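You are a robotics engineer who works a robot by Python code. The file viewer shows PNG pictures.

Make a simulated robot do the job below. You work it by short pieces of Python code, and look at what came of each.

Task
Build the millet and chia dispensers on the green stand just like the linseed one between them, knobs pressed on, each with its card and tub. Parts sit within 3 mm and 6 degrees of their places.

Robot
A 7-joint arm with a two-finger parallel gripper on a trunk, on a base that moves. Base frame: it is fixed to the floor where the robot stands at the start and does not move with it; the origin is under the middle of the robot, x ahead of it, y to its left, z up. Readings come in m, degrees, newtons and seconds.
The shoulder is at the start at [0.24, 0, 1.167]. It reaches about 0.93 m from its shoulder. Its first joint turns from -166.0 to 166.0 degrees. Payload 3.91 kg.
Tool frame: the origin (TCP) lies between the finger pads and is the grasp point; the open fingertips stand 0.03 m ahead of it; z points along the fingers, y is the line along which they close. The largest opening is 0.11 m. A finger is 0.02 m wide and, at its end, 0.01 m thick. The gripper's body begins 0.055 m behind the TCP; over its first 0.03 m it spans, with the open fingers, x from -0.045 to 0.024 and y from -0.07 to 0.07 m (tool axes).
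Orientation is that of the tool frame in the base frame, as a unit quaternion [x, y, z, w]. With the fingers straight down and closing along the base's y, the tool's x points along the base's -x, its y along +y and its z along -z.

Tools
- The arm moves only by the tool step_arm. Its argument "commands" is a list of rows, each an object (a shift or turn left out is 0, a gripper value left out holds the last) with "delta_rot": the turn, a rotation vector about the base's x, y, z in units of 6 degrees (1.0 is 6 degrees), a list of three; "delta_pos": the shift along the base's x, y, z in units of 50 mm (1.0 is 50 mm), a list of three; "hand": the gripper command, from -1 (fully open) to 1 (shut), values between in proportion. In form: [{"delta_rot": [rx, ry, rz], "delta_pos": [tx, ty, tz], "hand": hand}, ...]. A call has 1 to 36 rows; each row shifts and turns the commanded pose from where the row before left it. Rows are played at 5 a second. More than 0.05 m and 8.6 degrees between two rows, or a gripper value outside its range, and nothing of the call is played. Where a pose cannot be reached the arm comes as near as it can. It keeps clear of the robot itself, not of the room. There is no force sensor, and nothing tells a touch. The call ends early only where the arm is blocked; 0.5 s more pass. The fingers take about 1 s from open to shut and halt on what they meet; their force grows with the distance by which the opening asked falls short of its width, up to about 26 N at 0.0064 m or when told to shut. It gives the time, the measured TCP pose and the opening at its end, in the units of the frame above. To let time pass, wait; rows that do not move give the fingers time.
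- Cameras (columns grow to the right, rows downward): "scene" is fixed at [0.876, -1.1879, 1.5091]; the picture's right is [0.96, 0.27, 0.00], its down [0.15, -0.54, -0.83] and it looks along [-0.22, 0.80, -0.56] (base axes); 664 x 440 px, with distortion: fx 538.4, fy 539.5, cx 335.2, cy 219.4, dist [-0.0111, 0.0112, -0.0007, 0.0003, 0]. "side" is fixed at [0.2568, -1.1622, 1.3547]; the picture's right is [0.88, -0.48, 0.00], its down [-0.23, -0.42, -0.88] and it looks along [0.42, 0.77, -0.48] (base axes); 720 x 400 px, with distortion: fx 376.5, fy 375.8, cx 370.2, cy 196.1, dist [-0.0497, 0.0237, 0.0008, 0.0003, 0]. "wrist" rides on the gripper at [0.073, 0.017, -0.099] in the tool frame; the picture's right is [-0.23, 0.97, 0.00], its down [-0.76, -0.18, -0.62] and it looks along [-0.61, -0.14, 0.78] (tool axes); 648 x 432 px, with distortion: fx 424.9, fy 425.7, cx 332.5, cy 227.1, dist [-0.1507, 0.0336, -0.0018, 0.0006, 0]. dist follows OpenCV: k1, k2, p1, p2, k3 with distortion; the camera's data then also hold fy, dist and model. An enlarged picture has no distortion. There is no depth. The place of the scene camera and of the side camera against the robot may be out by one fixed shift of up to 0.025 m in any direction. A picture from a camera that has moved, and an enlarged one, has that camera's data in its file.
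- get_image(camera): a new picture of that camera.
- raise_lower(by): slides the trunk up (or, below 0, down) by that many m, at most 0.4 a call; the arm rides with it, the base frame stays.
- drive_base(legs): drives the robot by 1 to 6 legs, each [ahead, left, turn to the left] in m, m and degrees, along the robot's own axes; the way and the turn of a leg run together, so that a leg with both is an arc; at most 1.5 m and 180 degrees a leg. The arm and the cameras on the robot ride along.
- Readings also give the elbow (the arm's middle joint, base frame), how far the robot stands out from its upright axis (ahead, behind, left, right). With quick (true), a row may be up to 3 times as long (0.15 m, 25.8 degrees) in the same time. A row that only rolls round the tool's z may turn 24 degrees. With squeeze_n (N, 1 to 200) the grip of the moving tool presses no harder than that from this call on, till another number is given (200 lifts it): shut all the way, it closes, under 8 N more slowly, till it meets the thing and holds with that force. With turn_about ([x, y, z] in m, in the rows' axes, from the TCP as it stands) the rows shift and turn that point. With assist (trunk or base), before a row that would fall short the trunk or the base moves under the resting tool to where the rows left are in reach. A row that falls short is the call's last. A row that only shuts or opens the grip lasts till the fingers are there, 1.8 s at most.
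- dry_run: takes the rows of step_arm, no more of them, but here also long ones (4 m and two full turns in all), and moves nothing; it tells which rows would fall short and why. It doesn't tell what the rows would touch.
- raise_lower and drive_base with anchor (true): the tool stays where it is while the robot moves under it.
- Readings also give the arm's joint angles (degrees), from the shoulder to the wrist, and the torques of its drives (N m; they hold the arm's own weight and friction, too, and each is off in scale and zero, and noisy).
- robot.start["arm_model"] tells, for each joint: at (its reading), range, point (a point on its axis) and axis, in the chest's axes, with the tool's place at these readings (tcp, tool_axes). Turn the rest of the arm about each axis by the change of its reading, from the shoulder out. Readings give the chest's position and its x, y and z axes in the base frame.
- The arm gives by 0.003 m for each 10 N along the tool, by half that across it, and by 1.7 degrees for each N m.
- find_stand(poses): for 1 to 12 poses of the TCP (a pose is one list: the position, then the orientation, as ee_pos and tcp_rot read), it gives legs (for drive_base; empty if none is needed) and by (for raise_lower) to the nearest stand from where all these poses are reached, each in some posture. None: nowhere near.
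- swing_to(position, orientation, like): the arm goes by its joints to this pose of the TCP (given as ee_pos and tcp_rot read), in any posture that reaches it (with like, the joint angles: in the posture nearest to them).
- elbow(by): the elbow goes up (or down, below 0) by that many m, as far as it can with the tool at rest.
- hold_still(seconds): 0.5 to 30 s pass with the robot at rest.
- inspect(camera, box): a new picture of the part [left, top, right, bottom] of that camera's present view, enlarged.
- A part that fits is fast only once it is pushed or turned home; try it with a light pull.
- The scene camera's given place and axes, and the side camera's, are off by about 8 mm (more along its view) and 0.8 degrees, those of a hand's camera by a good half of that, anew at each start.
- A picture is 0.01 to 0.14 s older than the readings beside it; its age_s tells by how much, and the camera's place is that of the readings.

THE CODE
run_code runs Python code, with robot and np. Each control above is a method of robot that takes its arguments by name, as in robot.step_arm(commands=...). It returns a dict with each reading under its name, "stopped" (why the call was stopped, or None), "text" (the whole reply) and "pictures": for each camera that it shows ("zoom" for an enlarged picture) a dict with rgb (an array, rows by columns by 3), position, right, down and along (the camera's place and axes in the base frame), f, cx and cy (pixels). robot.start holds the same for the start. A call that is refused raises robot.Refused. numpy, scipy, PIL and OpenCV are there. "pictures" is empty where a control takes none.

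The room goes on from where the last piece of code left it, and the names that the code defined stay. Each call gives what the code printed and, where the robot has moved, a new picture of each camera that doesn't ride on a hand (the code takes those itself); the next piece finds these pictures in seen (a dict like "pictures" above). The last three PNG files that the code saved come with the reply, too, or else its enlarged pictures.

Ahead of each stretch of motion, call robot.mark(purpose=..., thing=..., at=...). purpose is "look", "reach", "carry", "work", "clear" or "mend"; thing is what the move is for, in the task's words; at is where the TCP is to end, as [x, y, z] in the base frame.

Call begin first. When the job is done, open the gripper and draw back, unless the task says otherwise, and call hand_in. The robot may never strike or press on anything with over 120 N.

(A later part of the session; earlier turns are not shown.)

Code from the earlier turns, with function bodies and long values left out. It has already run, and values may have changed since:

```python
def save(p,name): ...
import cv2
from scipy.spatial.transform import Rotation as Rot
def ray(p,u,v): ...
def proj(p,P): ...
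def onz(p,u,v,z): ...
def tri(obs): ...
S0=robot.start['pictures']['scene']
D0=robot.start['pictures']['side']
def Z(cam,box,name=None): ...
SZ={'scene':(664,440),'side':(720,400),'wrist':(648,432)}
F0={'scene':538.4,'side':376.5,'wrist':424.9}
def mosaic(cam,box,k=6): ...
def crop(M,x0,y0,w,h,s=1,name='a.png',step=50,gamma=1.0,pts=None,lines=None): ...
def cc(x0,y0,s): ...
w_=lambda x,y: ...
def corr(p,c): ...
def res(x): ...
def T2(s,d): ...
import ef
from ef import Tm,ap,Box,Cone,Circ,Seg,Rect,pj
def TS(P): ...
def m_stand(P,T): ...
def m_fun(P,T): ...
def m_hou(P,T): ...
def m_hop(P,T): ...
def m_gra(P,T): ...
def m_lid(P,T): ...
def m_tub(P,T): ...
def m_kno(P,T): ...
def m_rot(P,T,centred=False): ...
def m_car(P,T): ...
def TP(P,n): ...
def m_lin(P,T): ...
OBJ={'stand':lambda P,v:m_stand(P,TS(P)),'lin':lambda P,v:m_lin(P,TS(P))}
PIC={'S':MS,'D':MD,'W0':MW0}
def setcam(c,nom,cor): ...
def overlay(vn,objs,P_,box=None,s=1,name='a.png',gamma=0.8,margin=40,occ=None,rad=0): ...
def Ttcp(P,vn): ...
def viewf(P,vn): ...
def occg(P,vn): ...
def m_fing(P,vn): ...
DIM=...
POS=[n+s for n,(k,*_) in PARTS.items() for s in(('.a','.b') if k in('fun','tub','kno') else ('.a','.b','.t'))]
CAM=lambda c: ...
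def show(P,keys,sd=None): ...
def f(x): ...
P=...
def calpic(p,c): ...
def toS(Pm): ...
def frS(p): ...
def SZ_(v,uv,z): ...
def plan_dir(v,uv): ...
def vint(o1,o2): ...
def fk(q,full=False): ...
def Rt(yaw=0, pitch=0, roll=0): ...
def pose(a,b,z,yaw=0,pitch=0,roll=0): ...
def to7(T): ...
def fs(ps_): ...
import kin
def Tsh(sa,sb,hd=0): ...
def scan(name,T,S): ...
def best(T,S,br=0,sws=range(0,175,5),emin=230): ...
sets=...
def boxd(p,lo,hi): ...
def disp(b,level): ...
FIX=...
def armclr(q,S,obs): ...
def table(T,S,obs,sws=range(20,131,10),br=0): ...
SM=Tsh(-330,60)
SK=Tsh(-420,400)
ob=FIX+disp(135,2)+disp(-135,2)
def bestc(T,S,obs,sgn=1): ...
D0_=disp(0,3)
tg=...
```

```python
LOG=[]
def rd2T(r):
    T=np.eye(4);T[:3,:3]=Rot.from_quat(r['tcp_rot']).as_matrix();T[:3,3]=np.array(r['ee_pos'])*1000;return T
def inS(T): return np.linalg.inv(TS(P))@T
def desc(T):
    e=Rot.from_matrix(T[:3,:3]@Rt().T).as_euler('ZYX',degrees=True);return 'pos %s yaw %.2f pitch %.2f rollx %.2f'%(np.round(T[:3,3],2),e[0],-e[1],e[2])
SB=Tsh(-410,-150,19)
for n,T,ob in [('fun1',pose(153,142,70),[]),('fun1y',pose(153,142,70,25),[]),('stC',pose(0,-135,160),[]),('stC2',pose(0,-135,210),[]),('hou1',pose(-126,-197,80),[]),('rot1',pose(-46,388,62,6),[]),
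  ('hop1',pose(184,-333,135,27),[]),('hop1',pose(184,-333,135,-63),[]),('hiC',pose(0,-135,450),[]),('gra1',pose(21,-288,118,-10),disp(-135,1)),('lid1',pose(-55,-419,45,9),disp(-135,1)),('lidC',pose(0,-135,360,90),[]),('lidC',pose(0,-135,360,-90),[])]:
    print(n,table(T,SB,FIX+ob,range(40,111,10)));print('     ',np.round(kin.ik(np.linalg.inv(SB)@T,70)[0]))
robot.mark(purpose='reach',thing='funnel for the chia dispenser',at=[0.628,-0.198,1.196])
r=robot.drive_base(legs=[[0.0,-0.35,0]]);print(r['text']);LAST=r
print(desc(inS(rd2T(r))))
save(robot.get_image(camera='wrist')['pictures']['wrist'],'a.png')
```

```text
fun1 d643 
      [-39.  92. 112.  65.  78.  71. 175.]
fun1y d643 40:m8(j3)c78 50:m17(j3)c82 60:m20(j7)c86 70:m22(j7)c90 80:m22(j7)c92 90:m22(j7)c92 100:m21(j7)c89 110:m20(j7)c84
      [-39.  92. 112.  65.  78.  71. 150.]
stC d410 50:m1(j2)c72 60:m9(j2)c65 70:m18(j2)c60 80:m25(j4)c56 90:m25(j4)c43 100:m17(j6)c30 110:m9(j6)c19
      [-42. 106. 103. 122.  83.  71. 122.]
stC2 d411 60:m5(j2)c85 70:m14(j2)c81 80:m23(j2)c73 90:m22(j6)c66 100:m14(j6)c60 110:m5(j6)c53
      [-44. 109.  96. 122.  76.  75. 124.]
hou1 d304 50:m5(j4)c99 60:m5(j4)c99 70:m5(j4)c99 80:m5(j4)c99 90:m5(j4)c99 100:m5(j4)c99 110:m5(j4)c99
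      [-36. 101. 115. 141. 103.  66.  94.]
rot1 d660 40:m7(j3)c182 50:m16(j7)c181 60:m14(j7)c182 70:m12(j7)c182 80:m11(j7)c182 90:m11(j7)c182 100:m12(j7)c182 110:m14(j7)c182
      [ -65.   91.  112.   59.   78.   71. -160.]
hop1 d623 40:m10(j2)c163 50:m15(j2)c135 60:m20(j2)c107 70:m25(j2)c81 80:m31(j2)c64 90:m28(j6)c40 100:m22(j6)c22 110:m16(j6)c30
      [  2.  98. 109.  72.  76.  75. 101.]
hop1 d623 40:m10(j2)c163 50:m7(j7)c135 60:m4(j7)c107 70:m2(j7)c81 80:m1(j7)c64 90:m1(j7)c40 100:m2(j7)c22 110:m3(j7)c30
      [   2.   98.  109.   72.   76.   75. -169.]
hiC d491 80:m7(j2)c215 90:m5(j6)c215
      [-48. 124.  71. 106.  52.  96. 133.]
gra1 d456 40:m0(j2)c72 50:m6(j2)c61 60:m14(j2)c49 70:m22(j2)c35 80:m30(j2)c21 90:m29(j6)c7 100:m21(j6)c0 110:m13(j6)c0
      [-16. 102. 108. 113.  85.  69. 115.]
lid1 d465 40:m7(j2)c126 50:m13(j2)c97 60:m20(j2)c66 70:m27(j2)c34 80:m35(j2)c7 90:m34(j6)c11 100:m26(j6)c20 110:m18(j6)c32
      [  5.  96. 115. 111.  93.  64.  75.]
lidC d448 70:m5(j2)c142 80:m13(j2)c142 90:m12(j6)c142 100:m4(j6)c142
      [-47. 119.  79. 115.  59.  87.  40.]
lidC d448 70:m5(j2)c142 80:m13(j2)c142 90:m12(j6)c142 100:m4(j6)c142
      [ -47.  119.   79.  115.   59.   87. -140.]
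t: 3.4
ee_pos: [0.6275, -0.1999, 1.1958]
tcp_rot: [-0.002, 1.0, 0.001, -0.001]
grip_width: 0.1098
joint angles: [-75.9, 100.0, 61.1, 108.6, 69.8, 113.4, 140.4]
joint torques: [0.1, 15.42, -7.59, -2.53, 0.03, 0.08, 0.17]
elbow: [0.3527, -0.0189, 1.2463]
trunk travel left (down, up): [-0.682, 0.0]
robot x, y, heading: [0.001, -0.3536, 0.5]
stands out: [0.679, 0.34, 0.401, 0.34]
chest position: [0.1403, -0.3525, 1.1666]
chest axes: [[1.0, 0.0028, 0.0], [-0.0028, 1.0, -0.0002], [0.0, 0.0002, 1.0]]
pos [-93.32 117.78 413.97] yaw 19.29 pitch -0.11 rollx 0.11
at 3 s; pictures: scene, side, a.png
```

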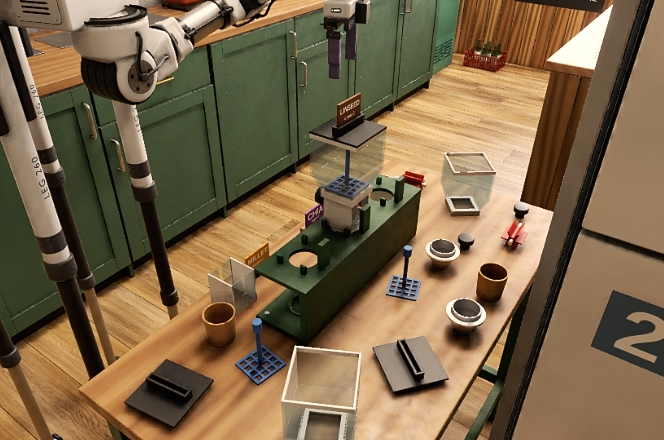

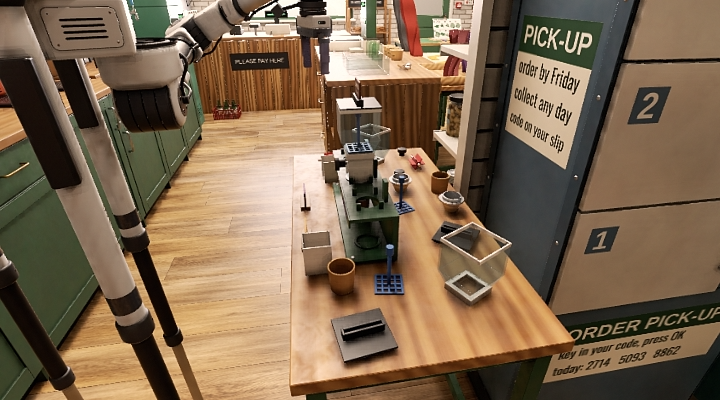

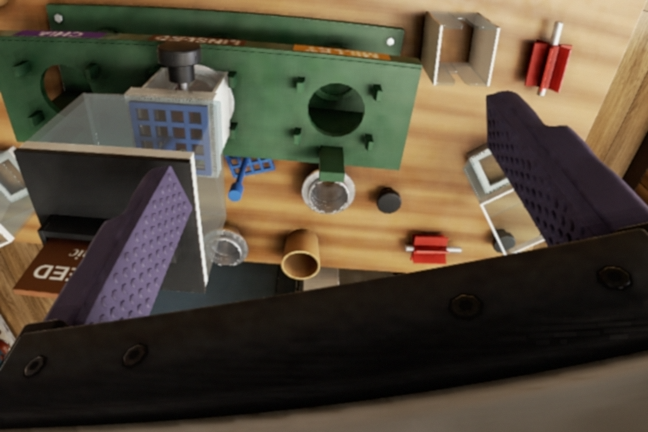

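```python
GR={}
def tag(p,name,grp,cam,r=None):
    r=r or LAST;p['cam']=cam;p['tcp']=(np.array(r['ee_pos']),np.array(r['tcp_rot']));p['w']=r['grip_width']*1000;p['grp']=grp;PIC[name]=p
    for i in range(6): P.setdefault(grp+'.e%d'%i,0.)
    GR[grp]=r;return p
def nominal(cam):
    return robot.get_image(camera=cam)['pictures'][cam]
def zoom_at(cam,Xs,name,grp,k=6,half=None):
    # zoom of a fixed camera round a stand-frame point
    p=calpic({'scene':S0,'side':D0}[cam],cam);u,v=proj(p,frS(Xs))[0];W,H=SZ[cam];w,h=int(W/k),int(H/k)
    l=int(np.clip(u-w/2,0,W-w));t=int(np.clip(v-h/2,0,H-h))
    return tag(Z(cam,[l,t,l+w,t+h]),name,grp,cam)
for i in range(6): P['W0.e%d'%i]=0.
tag(mosaic('wrist',(-20,-10,648,330),k=2),'W1','W1','wrist')
T=inS(rd2T(LAST));zoom_at('scene',T[:3,3],'S1','W1');zoom_at('side',T[:3,3],'D1','W1')
ALL=dict(OBJ,fing=m_fing)
overlay('W1',ALL,P,(0,0,1336,680),1.1,'a.png',0.7,occ=occg);overlay('S1',{'f':m_fing},P,(180,60,300,320),3.5,'b.png',0.5,rad=1);overlay('D1',{'f':m_fing},P,(220,50,300,300),3.5,'c.png',0.5,rad=1)
```

```text
Traceback (most recent call last):
  File "code25", line 15, in <module>
    tag(mosaic('wrist',(-20,-10,648,330),k=2),'W1','W1','wrist')
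        ~~~~~~^^^^^^^^^^^^^^^^^^^^^^^^^^^^^^^
  File "code6", line 16, in mosaic
    p=robot.inspect(camera=cam,box=[x_,y_,x_+tw,y_+th])['pictures']['zoom']
      ~~~~~~~~~~~~~^^^^^^^^^^^^^^^^^^^^^^^^^^^^^^^^^^^^
Refused: -20 is not a number from 0 to 648
at 3 s; pictures: none, as the robot has not moved
```

```python
def wmos(box=(0,0,648,330),k=2):
    # mosaic of the wrist view; box in raw pixels, output undistorted
    W,H=SZ['wrist'];tw,th=int(W/k),int(H/k);l,t,r_,b=box
    l=max(0,min(l,W-tw));t=max(0,min(t,H-th));r_=min(r_,W);b=min(b,H)
    nx=max(1,int(np.ceil((r_-l-tw)/(tw*0.9)))+1);ny=max(1,int(np.ceil((b-t-th)/(th*0.9)))+1)
    ps=[robot.inspect(camera='wrist',box=[int(x),int(y),int(x)+tw,int(y)+th])['pictures']['zoom'] for x in np.linspace(l,max(l,r_-tw),nx) for y in np.linspace(t,max(t,b-th),ny)]
    f=F0['wrist']*k
    x0=min(-p['cx']/p['f'] for p in ps);x1=max((W-p['cx'])/p['f'] for p in ps);y0=min(-p['cy']/p['f'] for p in ps);y1=max((H-p['cy'])/p['f'] for p in ps)
    cx,cy=-x0*f,-y0*f;ow,oh=int((x1-x0)*f),int((y1-y0)*f)
    acc=np.zeros((oh,ow,3),np.float32);wt=np.zeros((oh,ow),np.float32)
    for p in ps:
        s=f/p['f'];M=np.array([[s,0,cx-s*p['cx']],[0,s,cy-s*p['cy']]]);h,w=p['rgb'].shape[:2]
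        ww=np.minimum.outer(np.minimum(np.arange(h)+1,h-np.arange(h)),np.minimum(np.arange(w)+1,w-np.arange(w))).astype(np.float32)**2
        im=cv2.warpAffine(p['rgb'].astype(np.float32),M,(ow,oh),flags=cv2.INTER_CUBIC,borderMode=cv2.BORDER_REPLICATE);w2=cv2.warpAffine(ww,M,(ow,oh));acc+=im*w2[...,None];wt+=w2
    return dict(rgb=np.clip(acc/np.maximum(wt,1e-6)[...,None],0,255).astype(np.uint8),f=f,cx=cx,cy=cy,**{k_:p[k_] for k_ in('position','right','down','along')})
tag(wmos(),'W1','W1','wrist')
T=inS(rd2T(LAST));zoom_at('scene',T[:3,3],'S1','W1');zoom_at('side',T[:3,3],'D1','W1')
ALL=dict(OBJ,fing=m_fing)
def full(vn): return (0,0,*PIC[vn]['rgb'].shape[1::-1])
overlay('W1',ALL,P,full('W1'),1.1,'a.png',0.7,occ=occg);overlay('S1',{'f':m_fing},P,(180,60,300,320),3.5,'b.png',0.5,rad=1);overlay('D1',{'f':m_fing},P,(220,50,300,300),3.5,'c.png',0.5,rad=1)
```

```text
at 3 s; pictures: a.png, b.png, c.png
```

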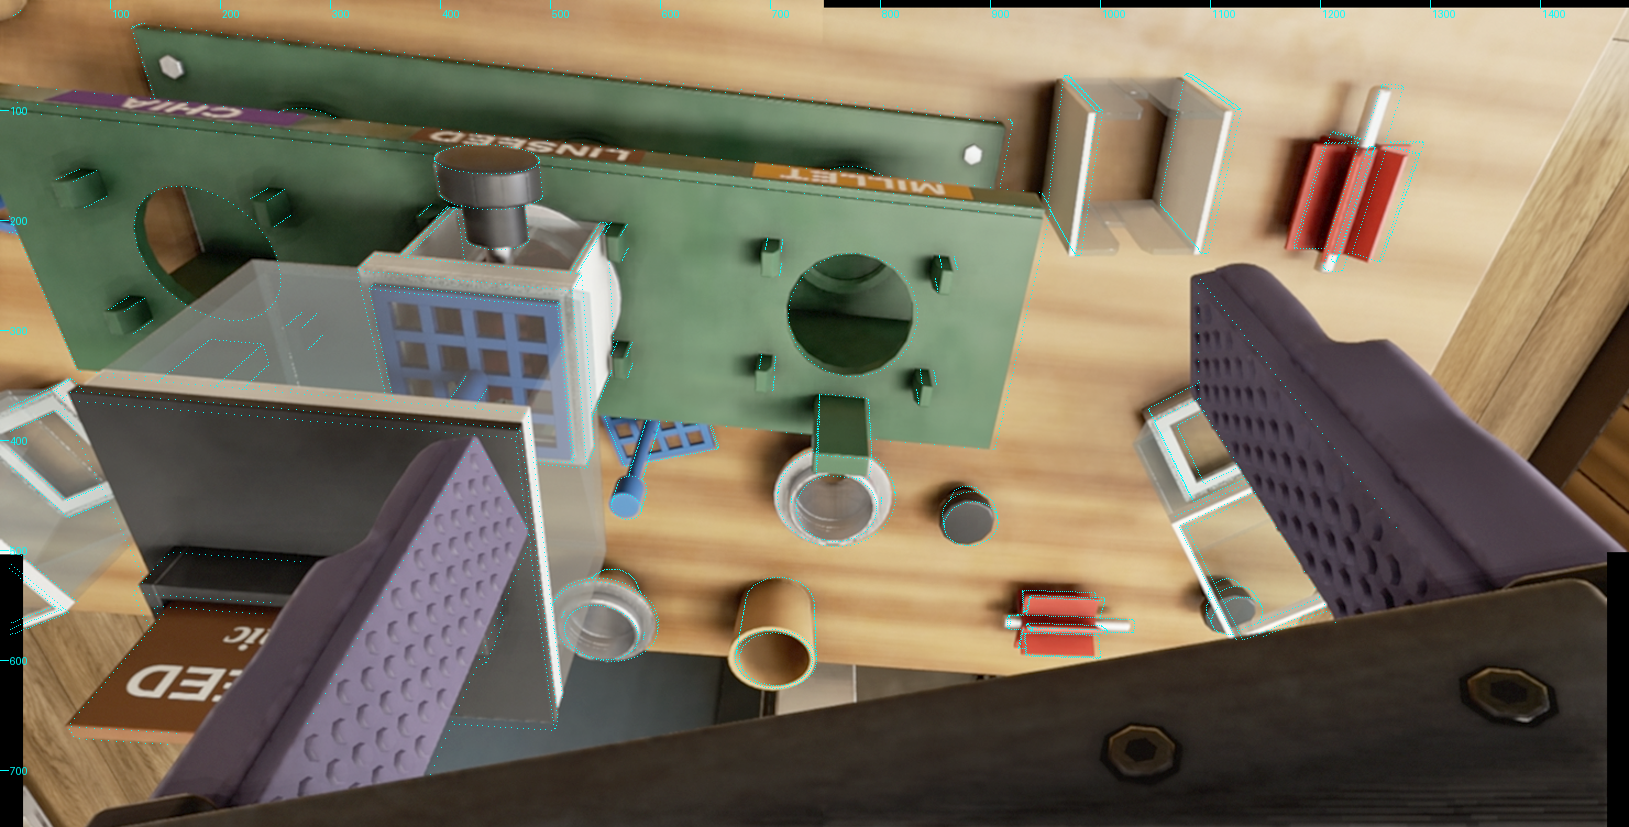

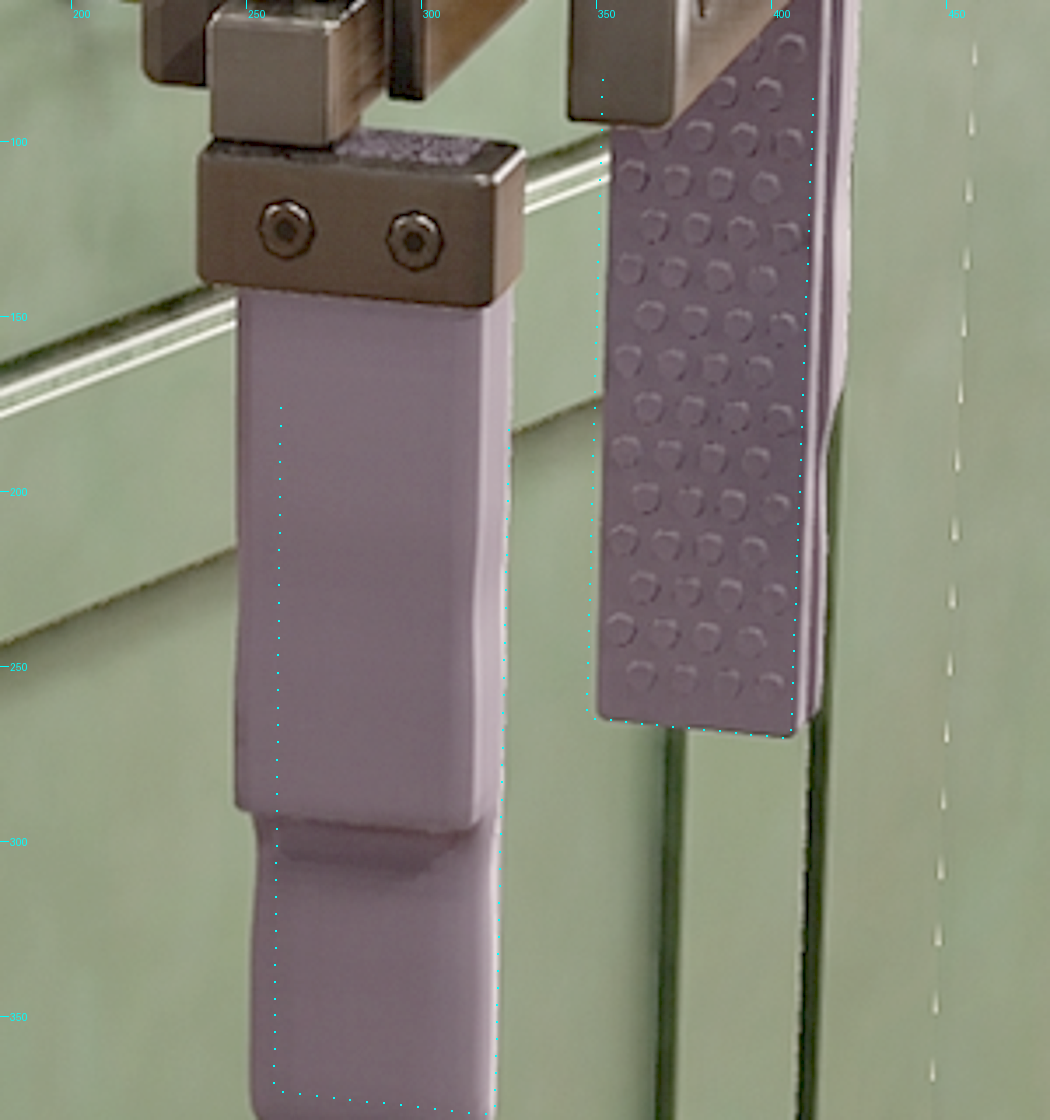

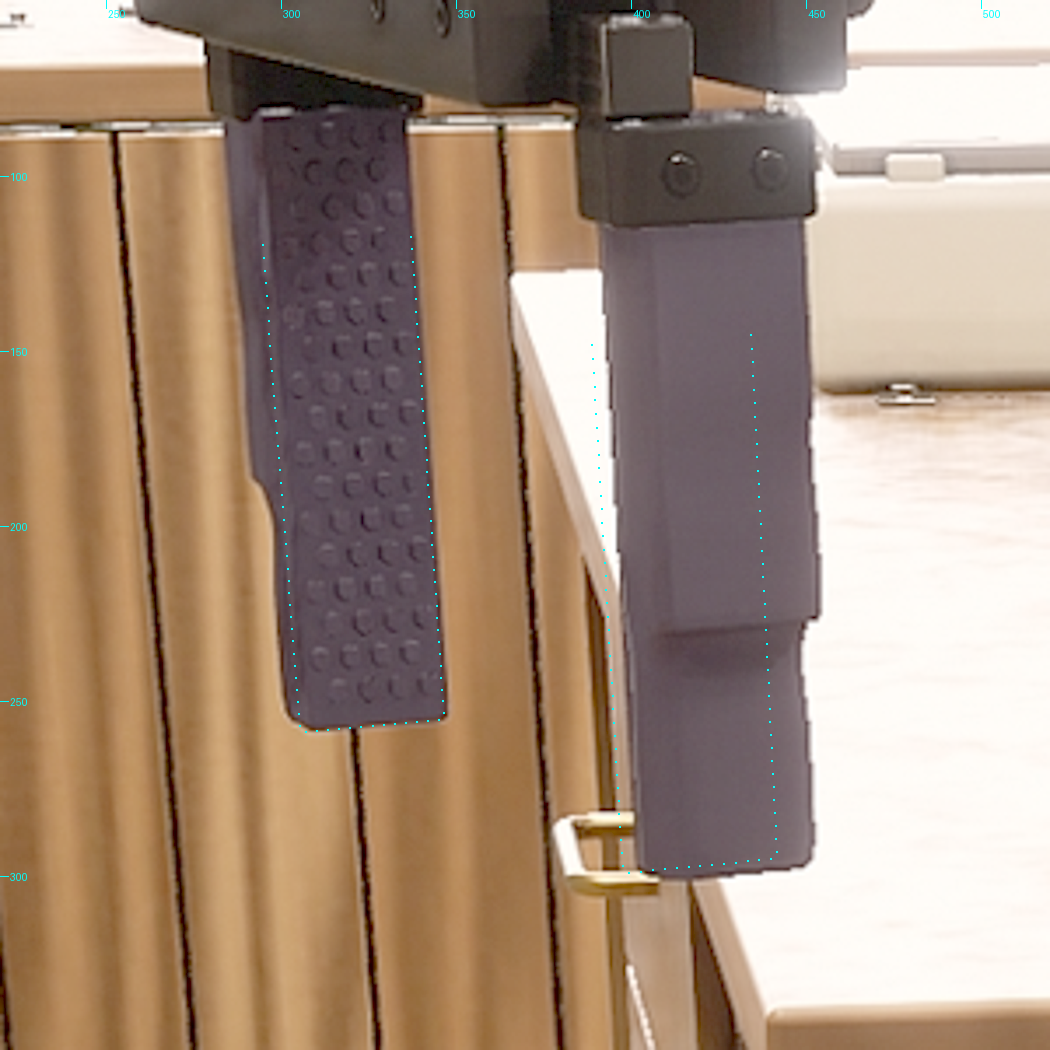

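```python
P.update(fgT=10.,fgXo=9.5,fgX=9.7)
def m_fing(P,vn):
    if 'tcp' not in PIC[vn]: return []
    T=Ttcp(P,vn);h=PIC[vn]['w']/2+P['fgW'];o=[];X=P['fgX'];Zf=P['fgZ']
    p=PIC[vn]
    if 'cl' not in p: p['cl']=ap(np.linalg.inv(T),np.array(p['position'])*1000)
    for s in(-1,1):
        if s*p['cl'][1]<h-3: o+=[Seg(T,(-X+1,s*h,Zf),(X-1,s*h,Zf)),Seg(T,(X,s*h,Zf-1),(X,s*h,-30)),Seg(T,(-X,s*h,Zf-1),(-X,s*h,-30))]
    return o
ALL=dict(OBJ,fing=m_fing)
EG=lambda g:[g+'.e%d'%i for i in range(6)]
def eprior(gs): return {k:(0,1.0 if i<3 else 0.12) for g in gs for i,k in enumerate(EG(g))}
cprior={k:(0,3 if i<3 else 0.3) for i,k in enumerate(CAM('wrist'))};cprior.update({k:(0,20 if i<3 else 0.8) for c in('scene','side') for i,k in enumerate(CAM(c))})
cprior.update(fgZ=(30,0.4),fgW=(0,0.3),fgX=(10,0.4))
DIM=[k for k in DIM if k not in('tR','tRi')]
views=['S','D','W0','W0b','D0g','W1','S1','D1']
skip={(o,v) for v in('D0g','S1','D1','W0b') for o in OBJ}|{('fing','W0')}
free=DIM+POS+['Ox','Oy','Oz','yaw','fgZ','fgW','fgX']+CAM('scene')+CAM('side')+CAM('wrist')+EG('W0')+EG('W1')
pr=dict(cprior,**eprior(['W0','W1']))
Pa,sd=ef.fit(P,['Ox','Oy','Oz','yaw','fgX']+CAM('scene')+CAM('side')+CAM('wrist')+EG('W0')+EG('W1'),ALL,viewf,views,ws=(10,8,6,4),occ=occg,prior=pr,skip=skip)
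P1,sd=ef.fit(Pa,free,ALL,viewf,views,ws=(4,3,3),occ=occg,prior=pr,skip=skip)
show(P1,['Ox','Oy','Oz','yaw','fgZ','fgW','fgX']+CAM('scene')+CAM('side')+CAM('wrist')+EG('W0')+EG('W1'),sd);show(P1,DIM);show(P1,POS)
overlay('W1',ALL,P1,full('W1'),1.1,'a.png',0.7,occ=occg)
```

```text
{'S': (8691, 0.29), 'D': (8293, 0.27), 'W0': (2630, 0.43), 'W0b': (84, 0.39), 'D0g': (66, 0.44), 'W1': (5171, 0.5), 'S1': (46, 0.43), 'D1': (58, 0.64)}
{'S': (8556, 0.26), 'D': (8218, 0.25), 'W0': (2608, 0.35), 'W0b': (78, 0.28), 'D0g': (66, 0.5), 'W1': (5155, 0.38), 'S1': (46, 0.1), 'D1': (61, 0.36)}
Ox=677.33(0.89), Oy=-338.03(0.77), Oz=782.41(0.91), yaw=-18.83(0.10), fgZ=30.00(0.39), fgW=-0.03(0.11), fgX=9.79(0.03), scene.t0=10.56(2.20), scene.t1=6.66(0.90), scene.t2=10.23(1.48), scene.r0=0.38(0.01), scene.r1=0.24(0.08), scene.r2=-0.80(0.06), side.t0=2.83(2.20), side.t1=3.26(0.89), side.t2=30.19(1.44), side.r0=0.23(0.00), side.r1=-0.12(0.09), side.r2=-0.13(0.05), wrist.t0=-0.03(0.23), wrist.t1=2.49(0.29), wrist.t2=1.79(0.42), wrist.r0=0.08(0.06), wrist.r1=0.46(0.08), wrist.r2=0.24(0.05), W0.e0=-0.43(0.77), W0.e1=-2.32(0.72), W0.e2=-0.88(0.69), W0.e3=0.05(0.06), W0.e4=0.03(0.06), W0.e5=-0.06(0.08), W1.e0=0.39(0.74), W1.e1=2.18(0.71), W1.e2=0.86(0.69), W1.e3=0.08(0.06), W1.e4=0.00(0.06), W1.e5=0.00(0.08)
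sF=-49.28, sB=59.17, sL=207.68, zt=123.54, tt=8.04, apF=-53.12, apz=101.72, bF=-58.83, zb=9.46, wF=46.00, pitch=133.64, poF=37.78, poB=47.40, poH=11.19, poZ=176.75, pgA0=20.82, pgA1=30.63, pgB0=32.11, pgB1=38.47, rh=27.69, rg0=28.05, rg1=32.59, rgz=14.23, fR=35.46, fz0=34.43, fz1=38.28, cR=27.11, cz=48.25, cRi=24.04, f0=15.81, f1=28.90, hA=30.88, hB=30.87, hZ=74.02, hT=2.70, oH=48.61, oZ=128.52, oT=3.17, oR=7.84, kH=34.80, kZ=14.77, kI=24.64, gH=30.46, gT=3.96, gr=3.85, gR=7.82, gZ=101.93, gz=83.99, lH=48.89, lZ=11.92, lT=4.09, lhA=7.83, lhB=39.39, lhZ=27.69, lsA=4.06, lsB=36.00, tr=24.52, tZ=58.00, nR=16.97, nr=10.73, nZ=27.21, nz=15.75, rR=23.65, rL=25.60, rT=1.28, ra=4.69, rS=36.55, rLg=50.30, rz=21.25, cdB=34.26, cdT=1.91, cdZ=54.05, Lh=125.63, Lo=190.59, Lg=205.51, Ll=311.40, Lkz=167.44, Lka=-62.95, Lc=320.77
fun1.a=151.56, fun1.b=141.45, fun2.a=265.77, fun2.b=-3.43, hou1.a=-124.78, hou1.b=-195.45, hou1.t=-0.20, hou2.a=-53.64, hou2.b=263.51, hou2.t=6.55, hop1.a=183.02, hop1.b=-330.99, hop1.t=27.49, hop2.a=98.45, hop2.b=374.81, hop2.t=38.20, gra1.a=21.08, gra1.b=-286.45, gra1.t=-9.86, gra2.a=124.57, gra2.b=28.00, gra2.t=17.81, lid1.a=-54.97, lid1.b=-416.08, lid1.t=-81.42, lid2.a=228.69, lid2.b=-144.00, lid2.t=51.19, tub1.a=-79.06, tub1.b=-275.81, tub2.a=270.93, tub2.b=112.95, kno1.a=169.32, kno1.b=228.51, kno2.a=227.65, kno2.b=423.75, rot1.a=-45.28, rot1.b=385.10, rot1.t=6.16, rot2.a=251.25, rot2.b=308.00, rot2.t=-86.91, carM.a=-148.43, carM.b=-99.09, carM.t=-0.07, carC.a=-148.39, carC.b=99.04, carC.t=-0.11
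at 3 s; pictures: a.png
```

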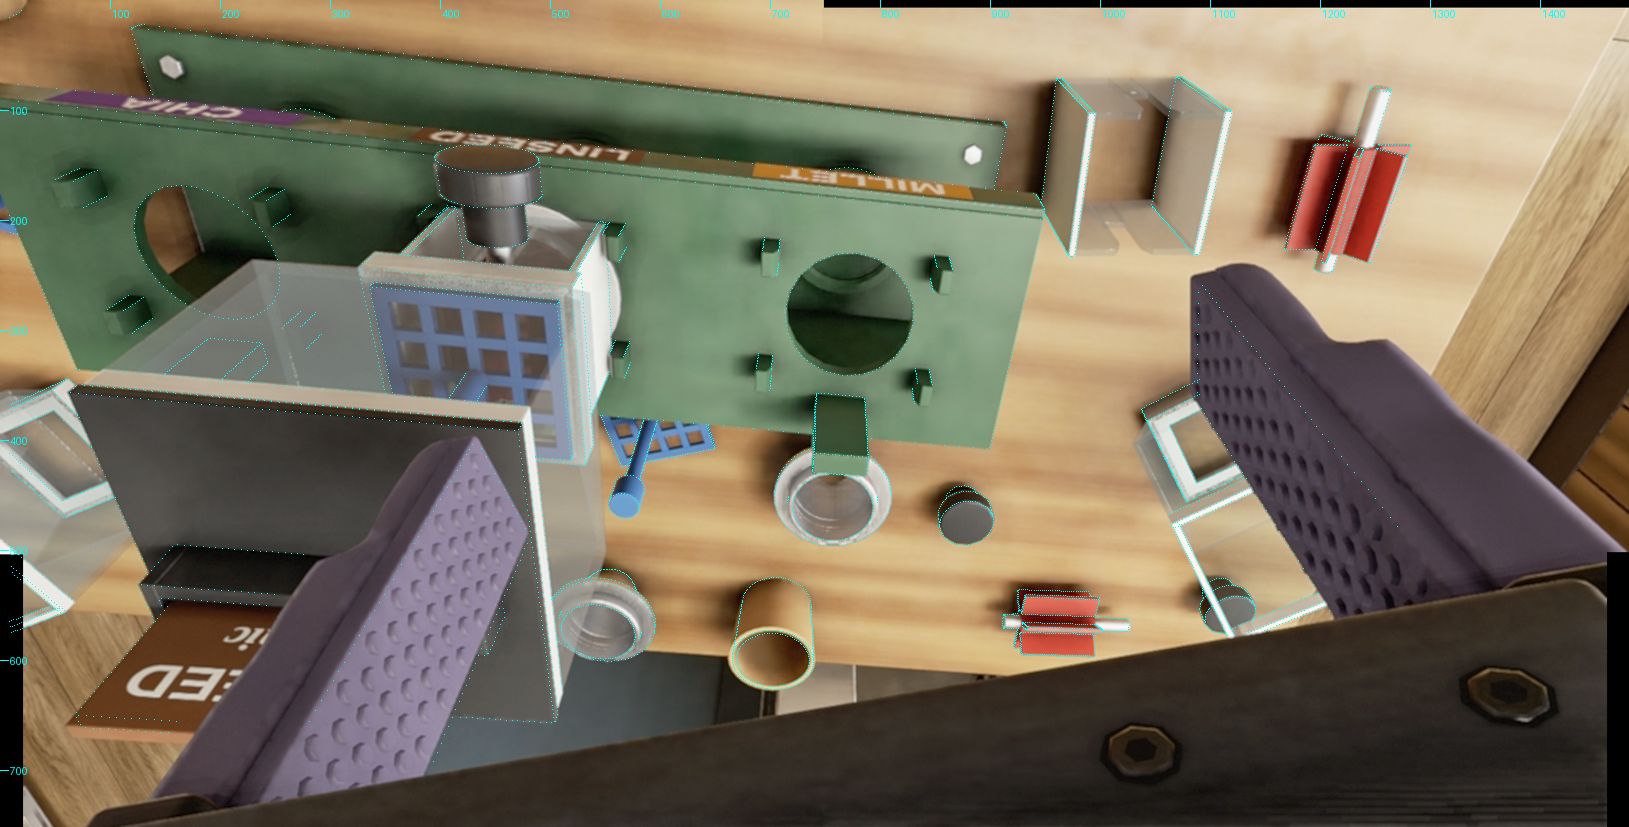

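```python
P2=dict(P1)
for k in DIM+[k for k in POS if not k.endswith('.t')]: P2[k]*=135/P1['pitch']
cams=['Ox','Oy','Oz','yaw']+CAM('scene')+CAM('side')+CAM('wrist')+EG('W0')+EG('W1')
P2.update({'scene.t2':P1['scene.t2']-9,'side.t2':P1['side.t2']-9})
P2,sd=ef.fit(P2,cams,ALL,viewf,views,ws=(16,12,10,8,6,4),occ=occg,prior=pr,skip=skip)
pr['pitch']=(135,0.02)
P2,sd=ef.fit(P2,free,ALL,viewf,views,ws=(4,3,3,3),occ=occg,prior=pr,skip=skip)
show(P2,['fgZ','fgW','fgX']+cams,sd);show(P2,DIM);show(P2,POS)
overlay('D0g',{'f':m_fing},P2,(150,100,250,250),4,'b.png',0.5,rad=1);overlay('W1',ALL,P2,(300,100,700,450),2,'a.png',0.7,occ=occg)
```

```text
{'S': (8675, 0.27), 'D': (8309, 0.26), 'W0': (2697, 0.36), 'W0b': (81, 0.3), 'D0g': (60, 0.28), 'W1': (5250, 0.4), 'S1': (51, 0.78), 'D1': (64, 0.58)}
{'S': (8606, 0.26), 'D': (8273, 0.25), 'W0': (2618, 0.35), 'W0b': (78, 0.32), 'D0g': (64, 0.46), 'W1': (5140, 0.38), 'S1': (46, 0.15), 'D1': (61, 0.4)}
fgZ=30.01(0.39), fgW=0.43(0.09), fgX=9.87(0.03), Ox=678.13(0.89), Oy=-341.07(0.70), Oz=778.41(0.82), yaw=-18.79(0.10), scene.t0=10.96(2.21), scene.t1=10.69(0.81), scene.t2=-1.30(0.80), scene.r0=0.37(0.01), scene.r1=0.20(0.08), scene.r2=-0.82(0.06), side.t0=5.99(2.19), side.t1=7.27(0.80), side.t2=19.61(0.86), side.r0=0.23(0.00), side.r1=-0.15(0.09), side.r2=-0.15(0.05), wrist.t0=-0.16(0.23), wrist.t1=2.70(0.29), wrist.t2=0.57(0.39), wrist.r0=0.09(0.06), wrist.r1=0.50(0.08), wrist.r2=0.21(0.05), W0.e0=-0.59(0.77), W0.e1=-0.57(0.69), W0.e2=-0.83(0.69), W0.e3=0.03(0.06), W0.e4=0.03(0.06), W0.e5=-0.07(0.08), W1.e0=0.53(0.74), W1.e1=0.56(0.69), W1.e2=0.89(0.69), W1.e3=0.05(0.06), W1.e4=-0.00(0.06), W1.e5=-0.01(0.08)
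sF=-49.76, sB=59.76, sL=209.74, zt=124.79, tt=8.13, apF=-53.67, apz=102.79, bF=-59.41, zb=9.57, wF=46.44, pitch=134.99, poF=38.14, poB=47.86, poH=11.30, poZ=178.52, pgA0=21.03, pgA1=30.94, pgB0=32.40, pgB1=38.84, rh=27.96, rg0=28.32, rg1=32.91, rgz=14.41, fR=35.82, fz0=34.79, fz1=38.68, cR=27.37, cz=48.75, cRi=24.27, f0=15.95, f1=29.22, hA=31.19, hB=31.17, hZ=74.77, hT=2.73, oH=49.09, oZ=129.81, oT=3.20, oR=7.92, kH=35.15, kZ=14.93, kI=24.89, gH=30.76, gT=4.00, gr=3.89, gR=7.90, gZ=102.96, gz=84.84, lH=49.37, lZ=12.07, lT=4.09, lhA=7.91, lhB=39.78, lhZ=28.01, lsA=4.10, lsB=36.37, tr=25.19, tZ=58.22, nR=17.14, nr=10.83, nZ=27.50, nz=15.93, rR=23.89, rL=25.85, rT=1.29, ra=4.74, rS=36.91, rLg=50.84, rz=21.47, cdB=34.60, cdT=1.92, cdZ=54.62, Lh=126.99, Lo=192.49, Lg=207.57, Ll=314.46, Lkz=169.13, Lka=-63.58, Lc=323.96
fun1.a=153.07, fun1.b=142.84, fun2.a=268.41, fun2.b=-3.47, hou1.a=-126.03, hou1.b=-197.40, hou1.t=-0.19, hou2.a=-54.17, hou2.b=266.12, hou2.t=6.56, hop1.a=184.84, hop1.b=-334.28, hop1.t=27.49, hop2.a=99.43, hop2.b=378.53, hop2.t=38.20, gra1.a=21.28, gra1.b=-289.30, gra1.t=-9.85, gra2.a=125.80, gra2.b=28.28, gra2.t=17.81, lid1.a=-55.54, lid1.b=-420.24, lid1.t=-81.42, lid2.a=230.97, lid2.b=-145.45, lid2.t=51.18, tub1.a=-80.46, tub1.b=-278.39, tub2.a=274.32, tub2.b=114.17, kno1.a=171.02, kno1.b=230.79, kno2.a=229.92, kno2.b=427.91, rot1.a=-45.73, rot1.b=388.91, rot1.t=6.16, rot2.a=253.76, rot2.b=311.07, rot2.t=-86.91, carM.a=-149.90, carM.b=-100.10, carM.t=-0.08, carC.a=-149.85, carC.b=100.00, carC.t=-0.13
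at 3 s; pictures: b.png, a.png
```

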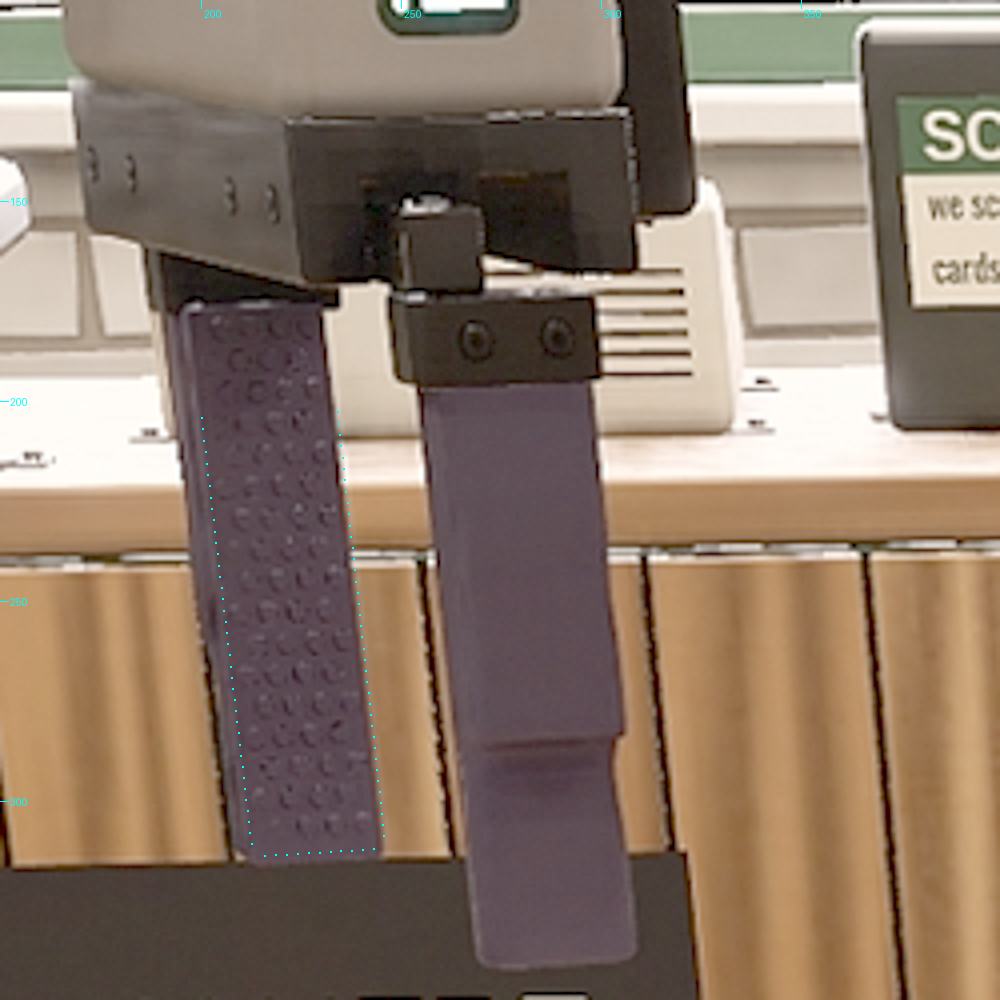

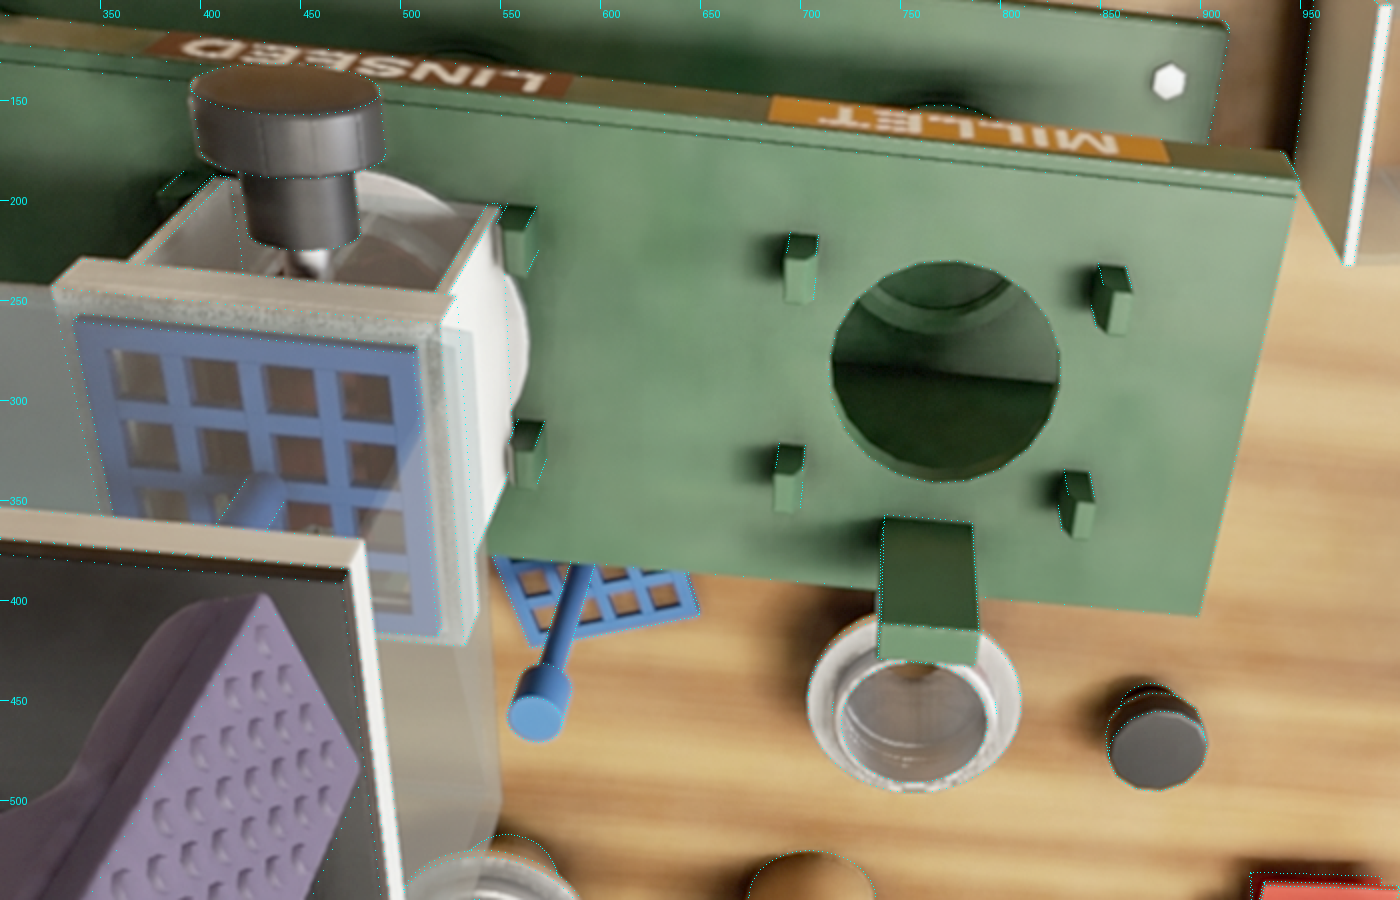

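```python
P={k:float(v) for k,v in P2.items()};P['Lh']=128.7
zg=tag(Z('side',[255,0,375,66]),'Dg','W1','side');za=tag(Z('side',[90,0,330,133]),'Da','W1','side');zs=tag(Z('scene',[60,0,390,130]),'Sa','W1','scene')
def m_grip(P,vn):
    T=Ttcp(P,vn)
    return [Box(T,-45,24,-55,55,-85,-55,op=False),Box(T,60,100,0,36,-125,-90,op=False),Cone(T,-160,-110,36,op=False)]
overlay('Dg',{'g':m_grip},P,full('Dg'),2,'a.png',0.6,rad=1)
def shT(r):
    T=np.eye(4);A=np.array(r['chest axes']).T;u,_,vt=np.linalg.svd(A);T[:3,:3]=u@vt;T[:3,3]=np.array(r['chest position'])*1000+T[:3,:3]@[100,0,0];return T
def m_arm(P,vn):
    r=GR[PIC[vn]['grp']];S=shT(r);T,E,W,_,R3,R4=kin.fk(r['joint angles']);T3=np.eye(4);T3[:3,:3]=R3;T4=np.eye(4);T4[:3,:3]=R4;T4[:3,3]=W
    return [Cone(S@T3,-360,-100,45,op=False),Cone(S@T4,0,360,40,op=False)]
overlay('Da',{'g':m_arm},P,full('Da'),2,'b.png',0.7,rad=1);overlay('Sa',{'g':m_arm},P,full('Sa'),2,'c.png',0.7,rad=1)
```

```text
at 3 s; pictures: a.png, b.png, c.png
```

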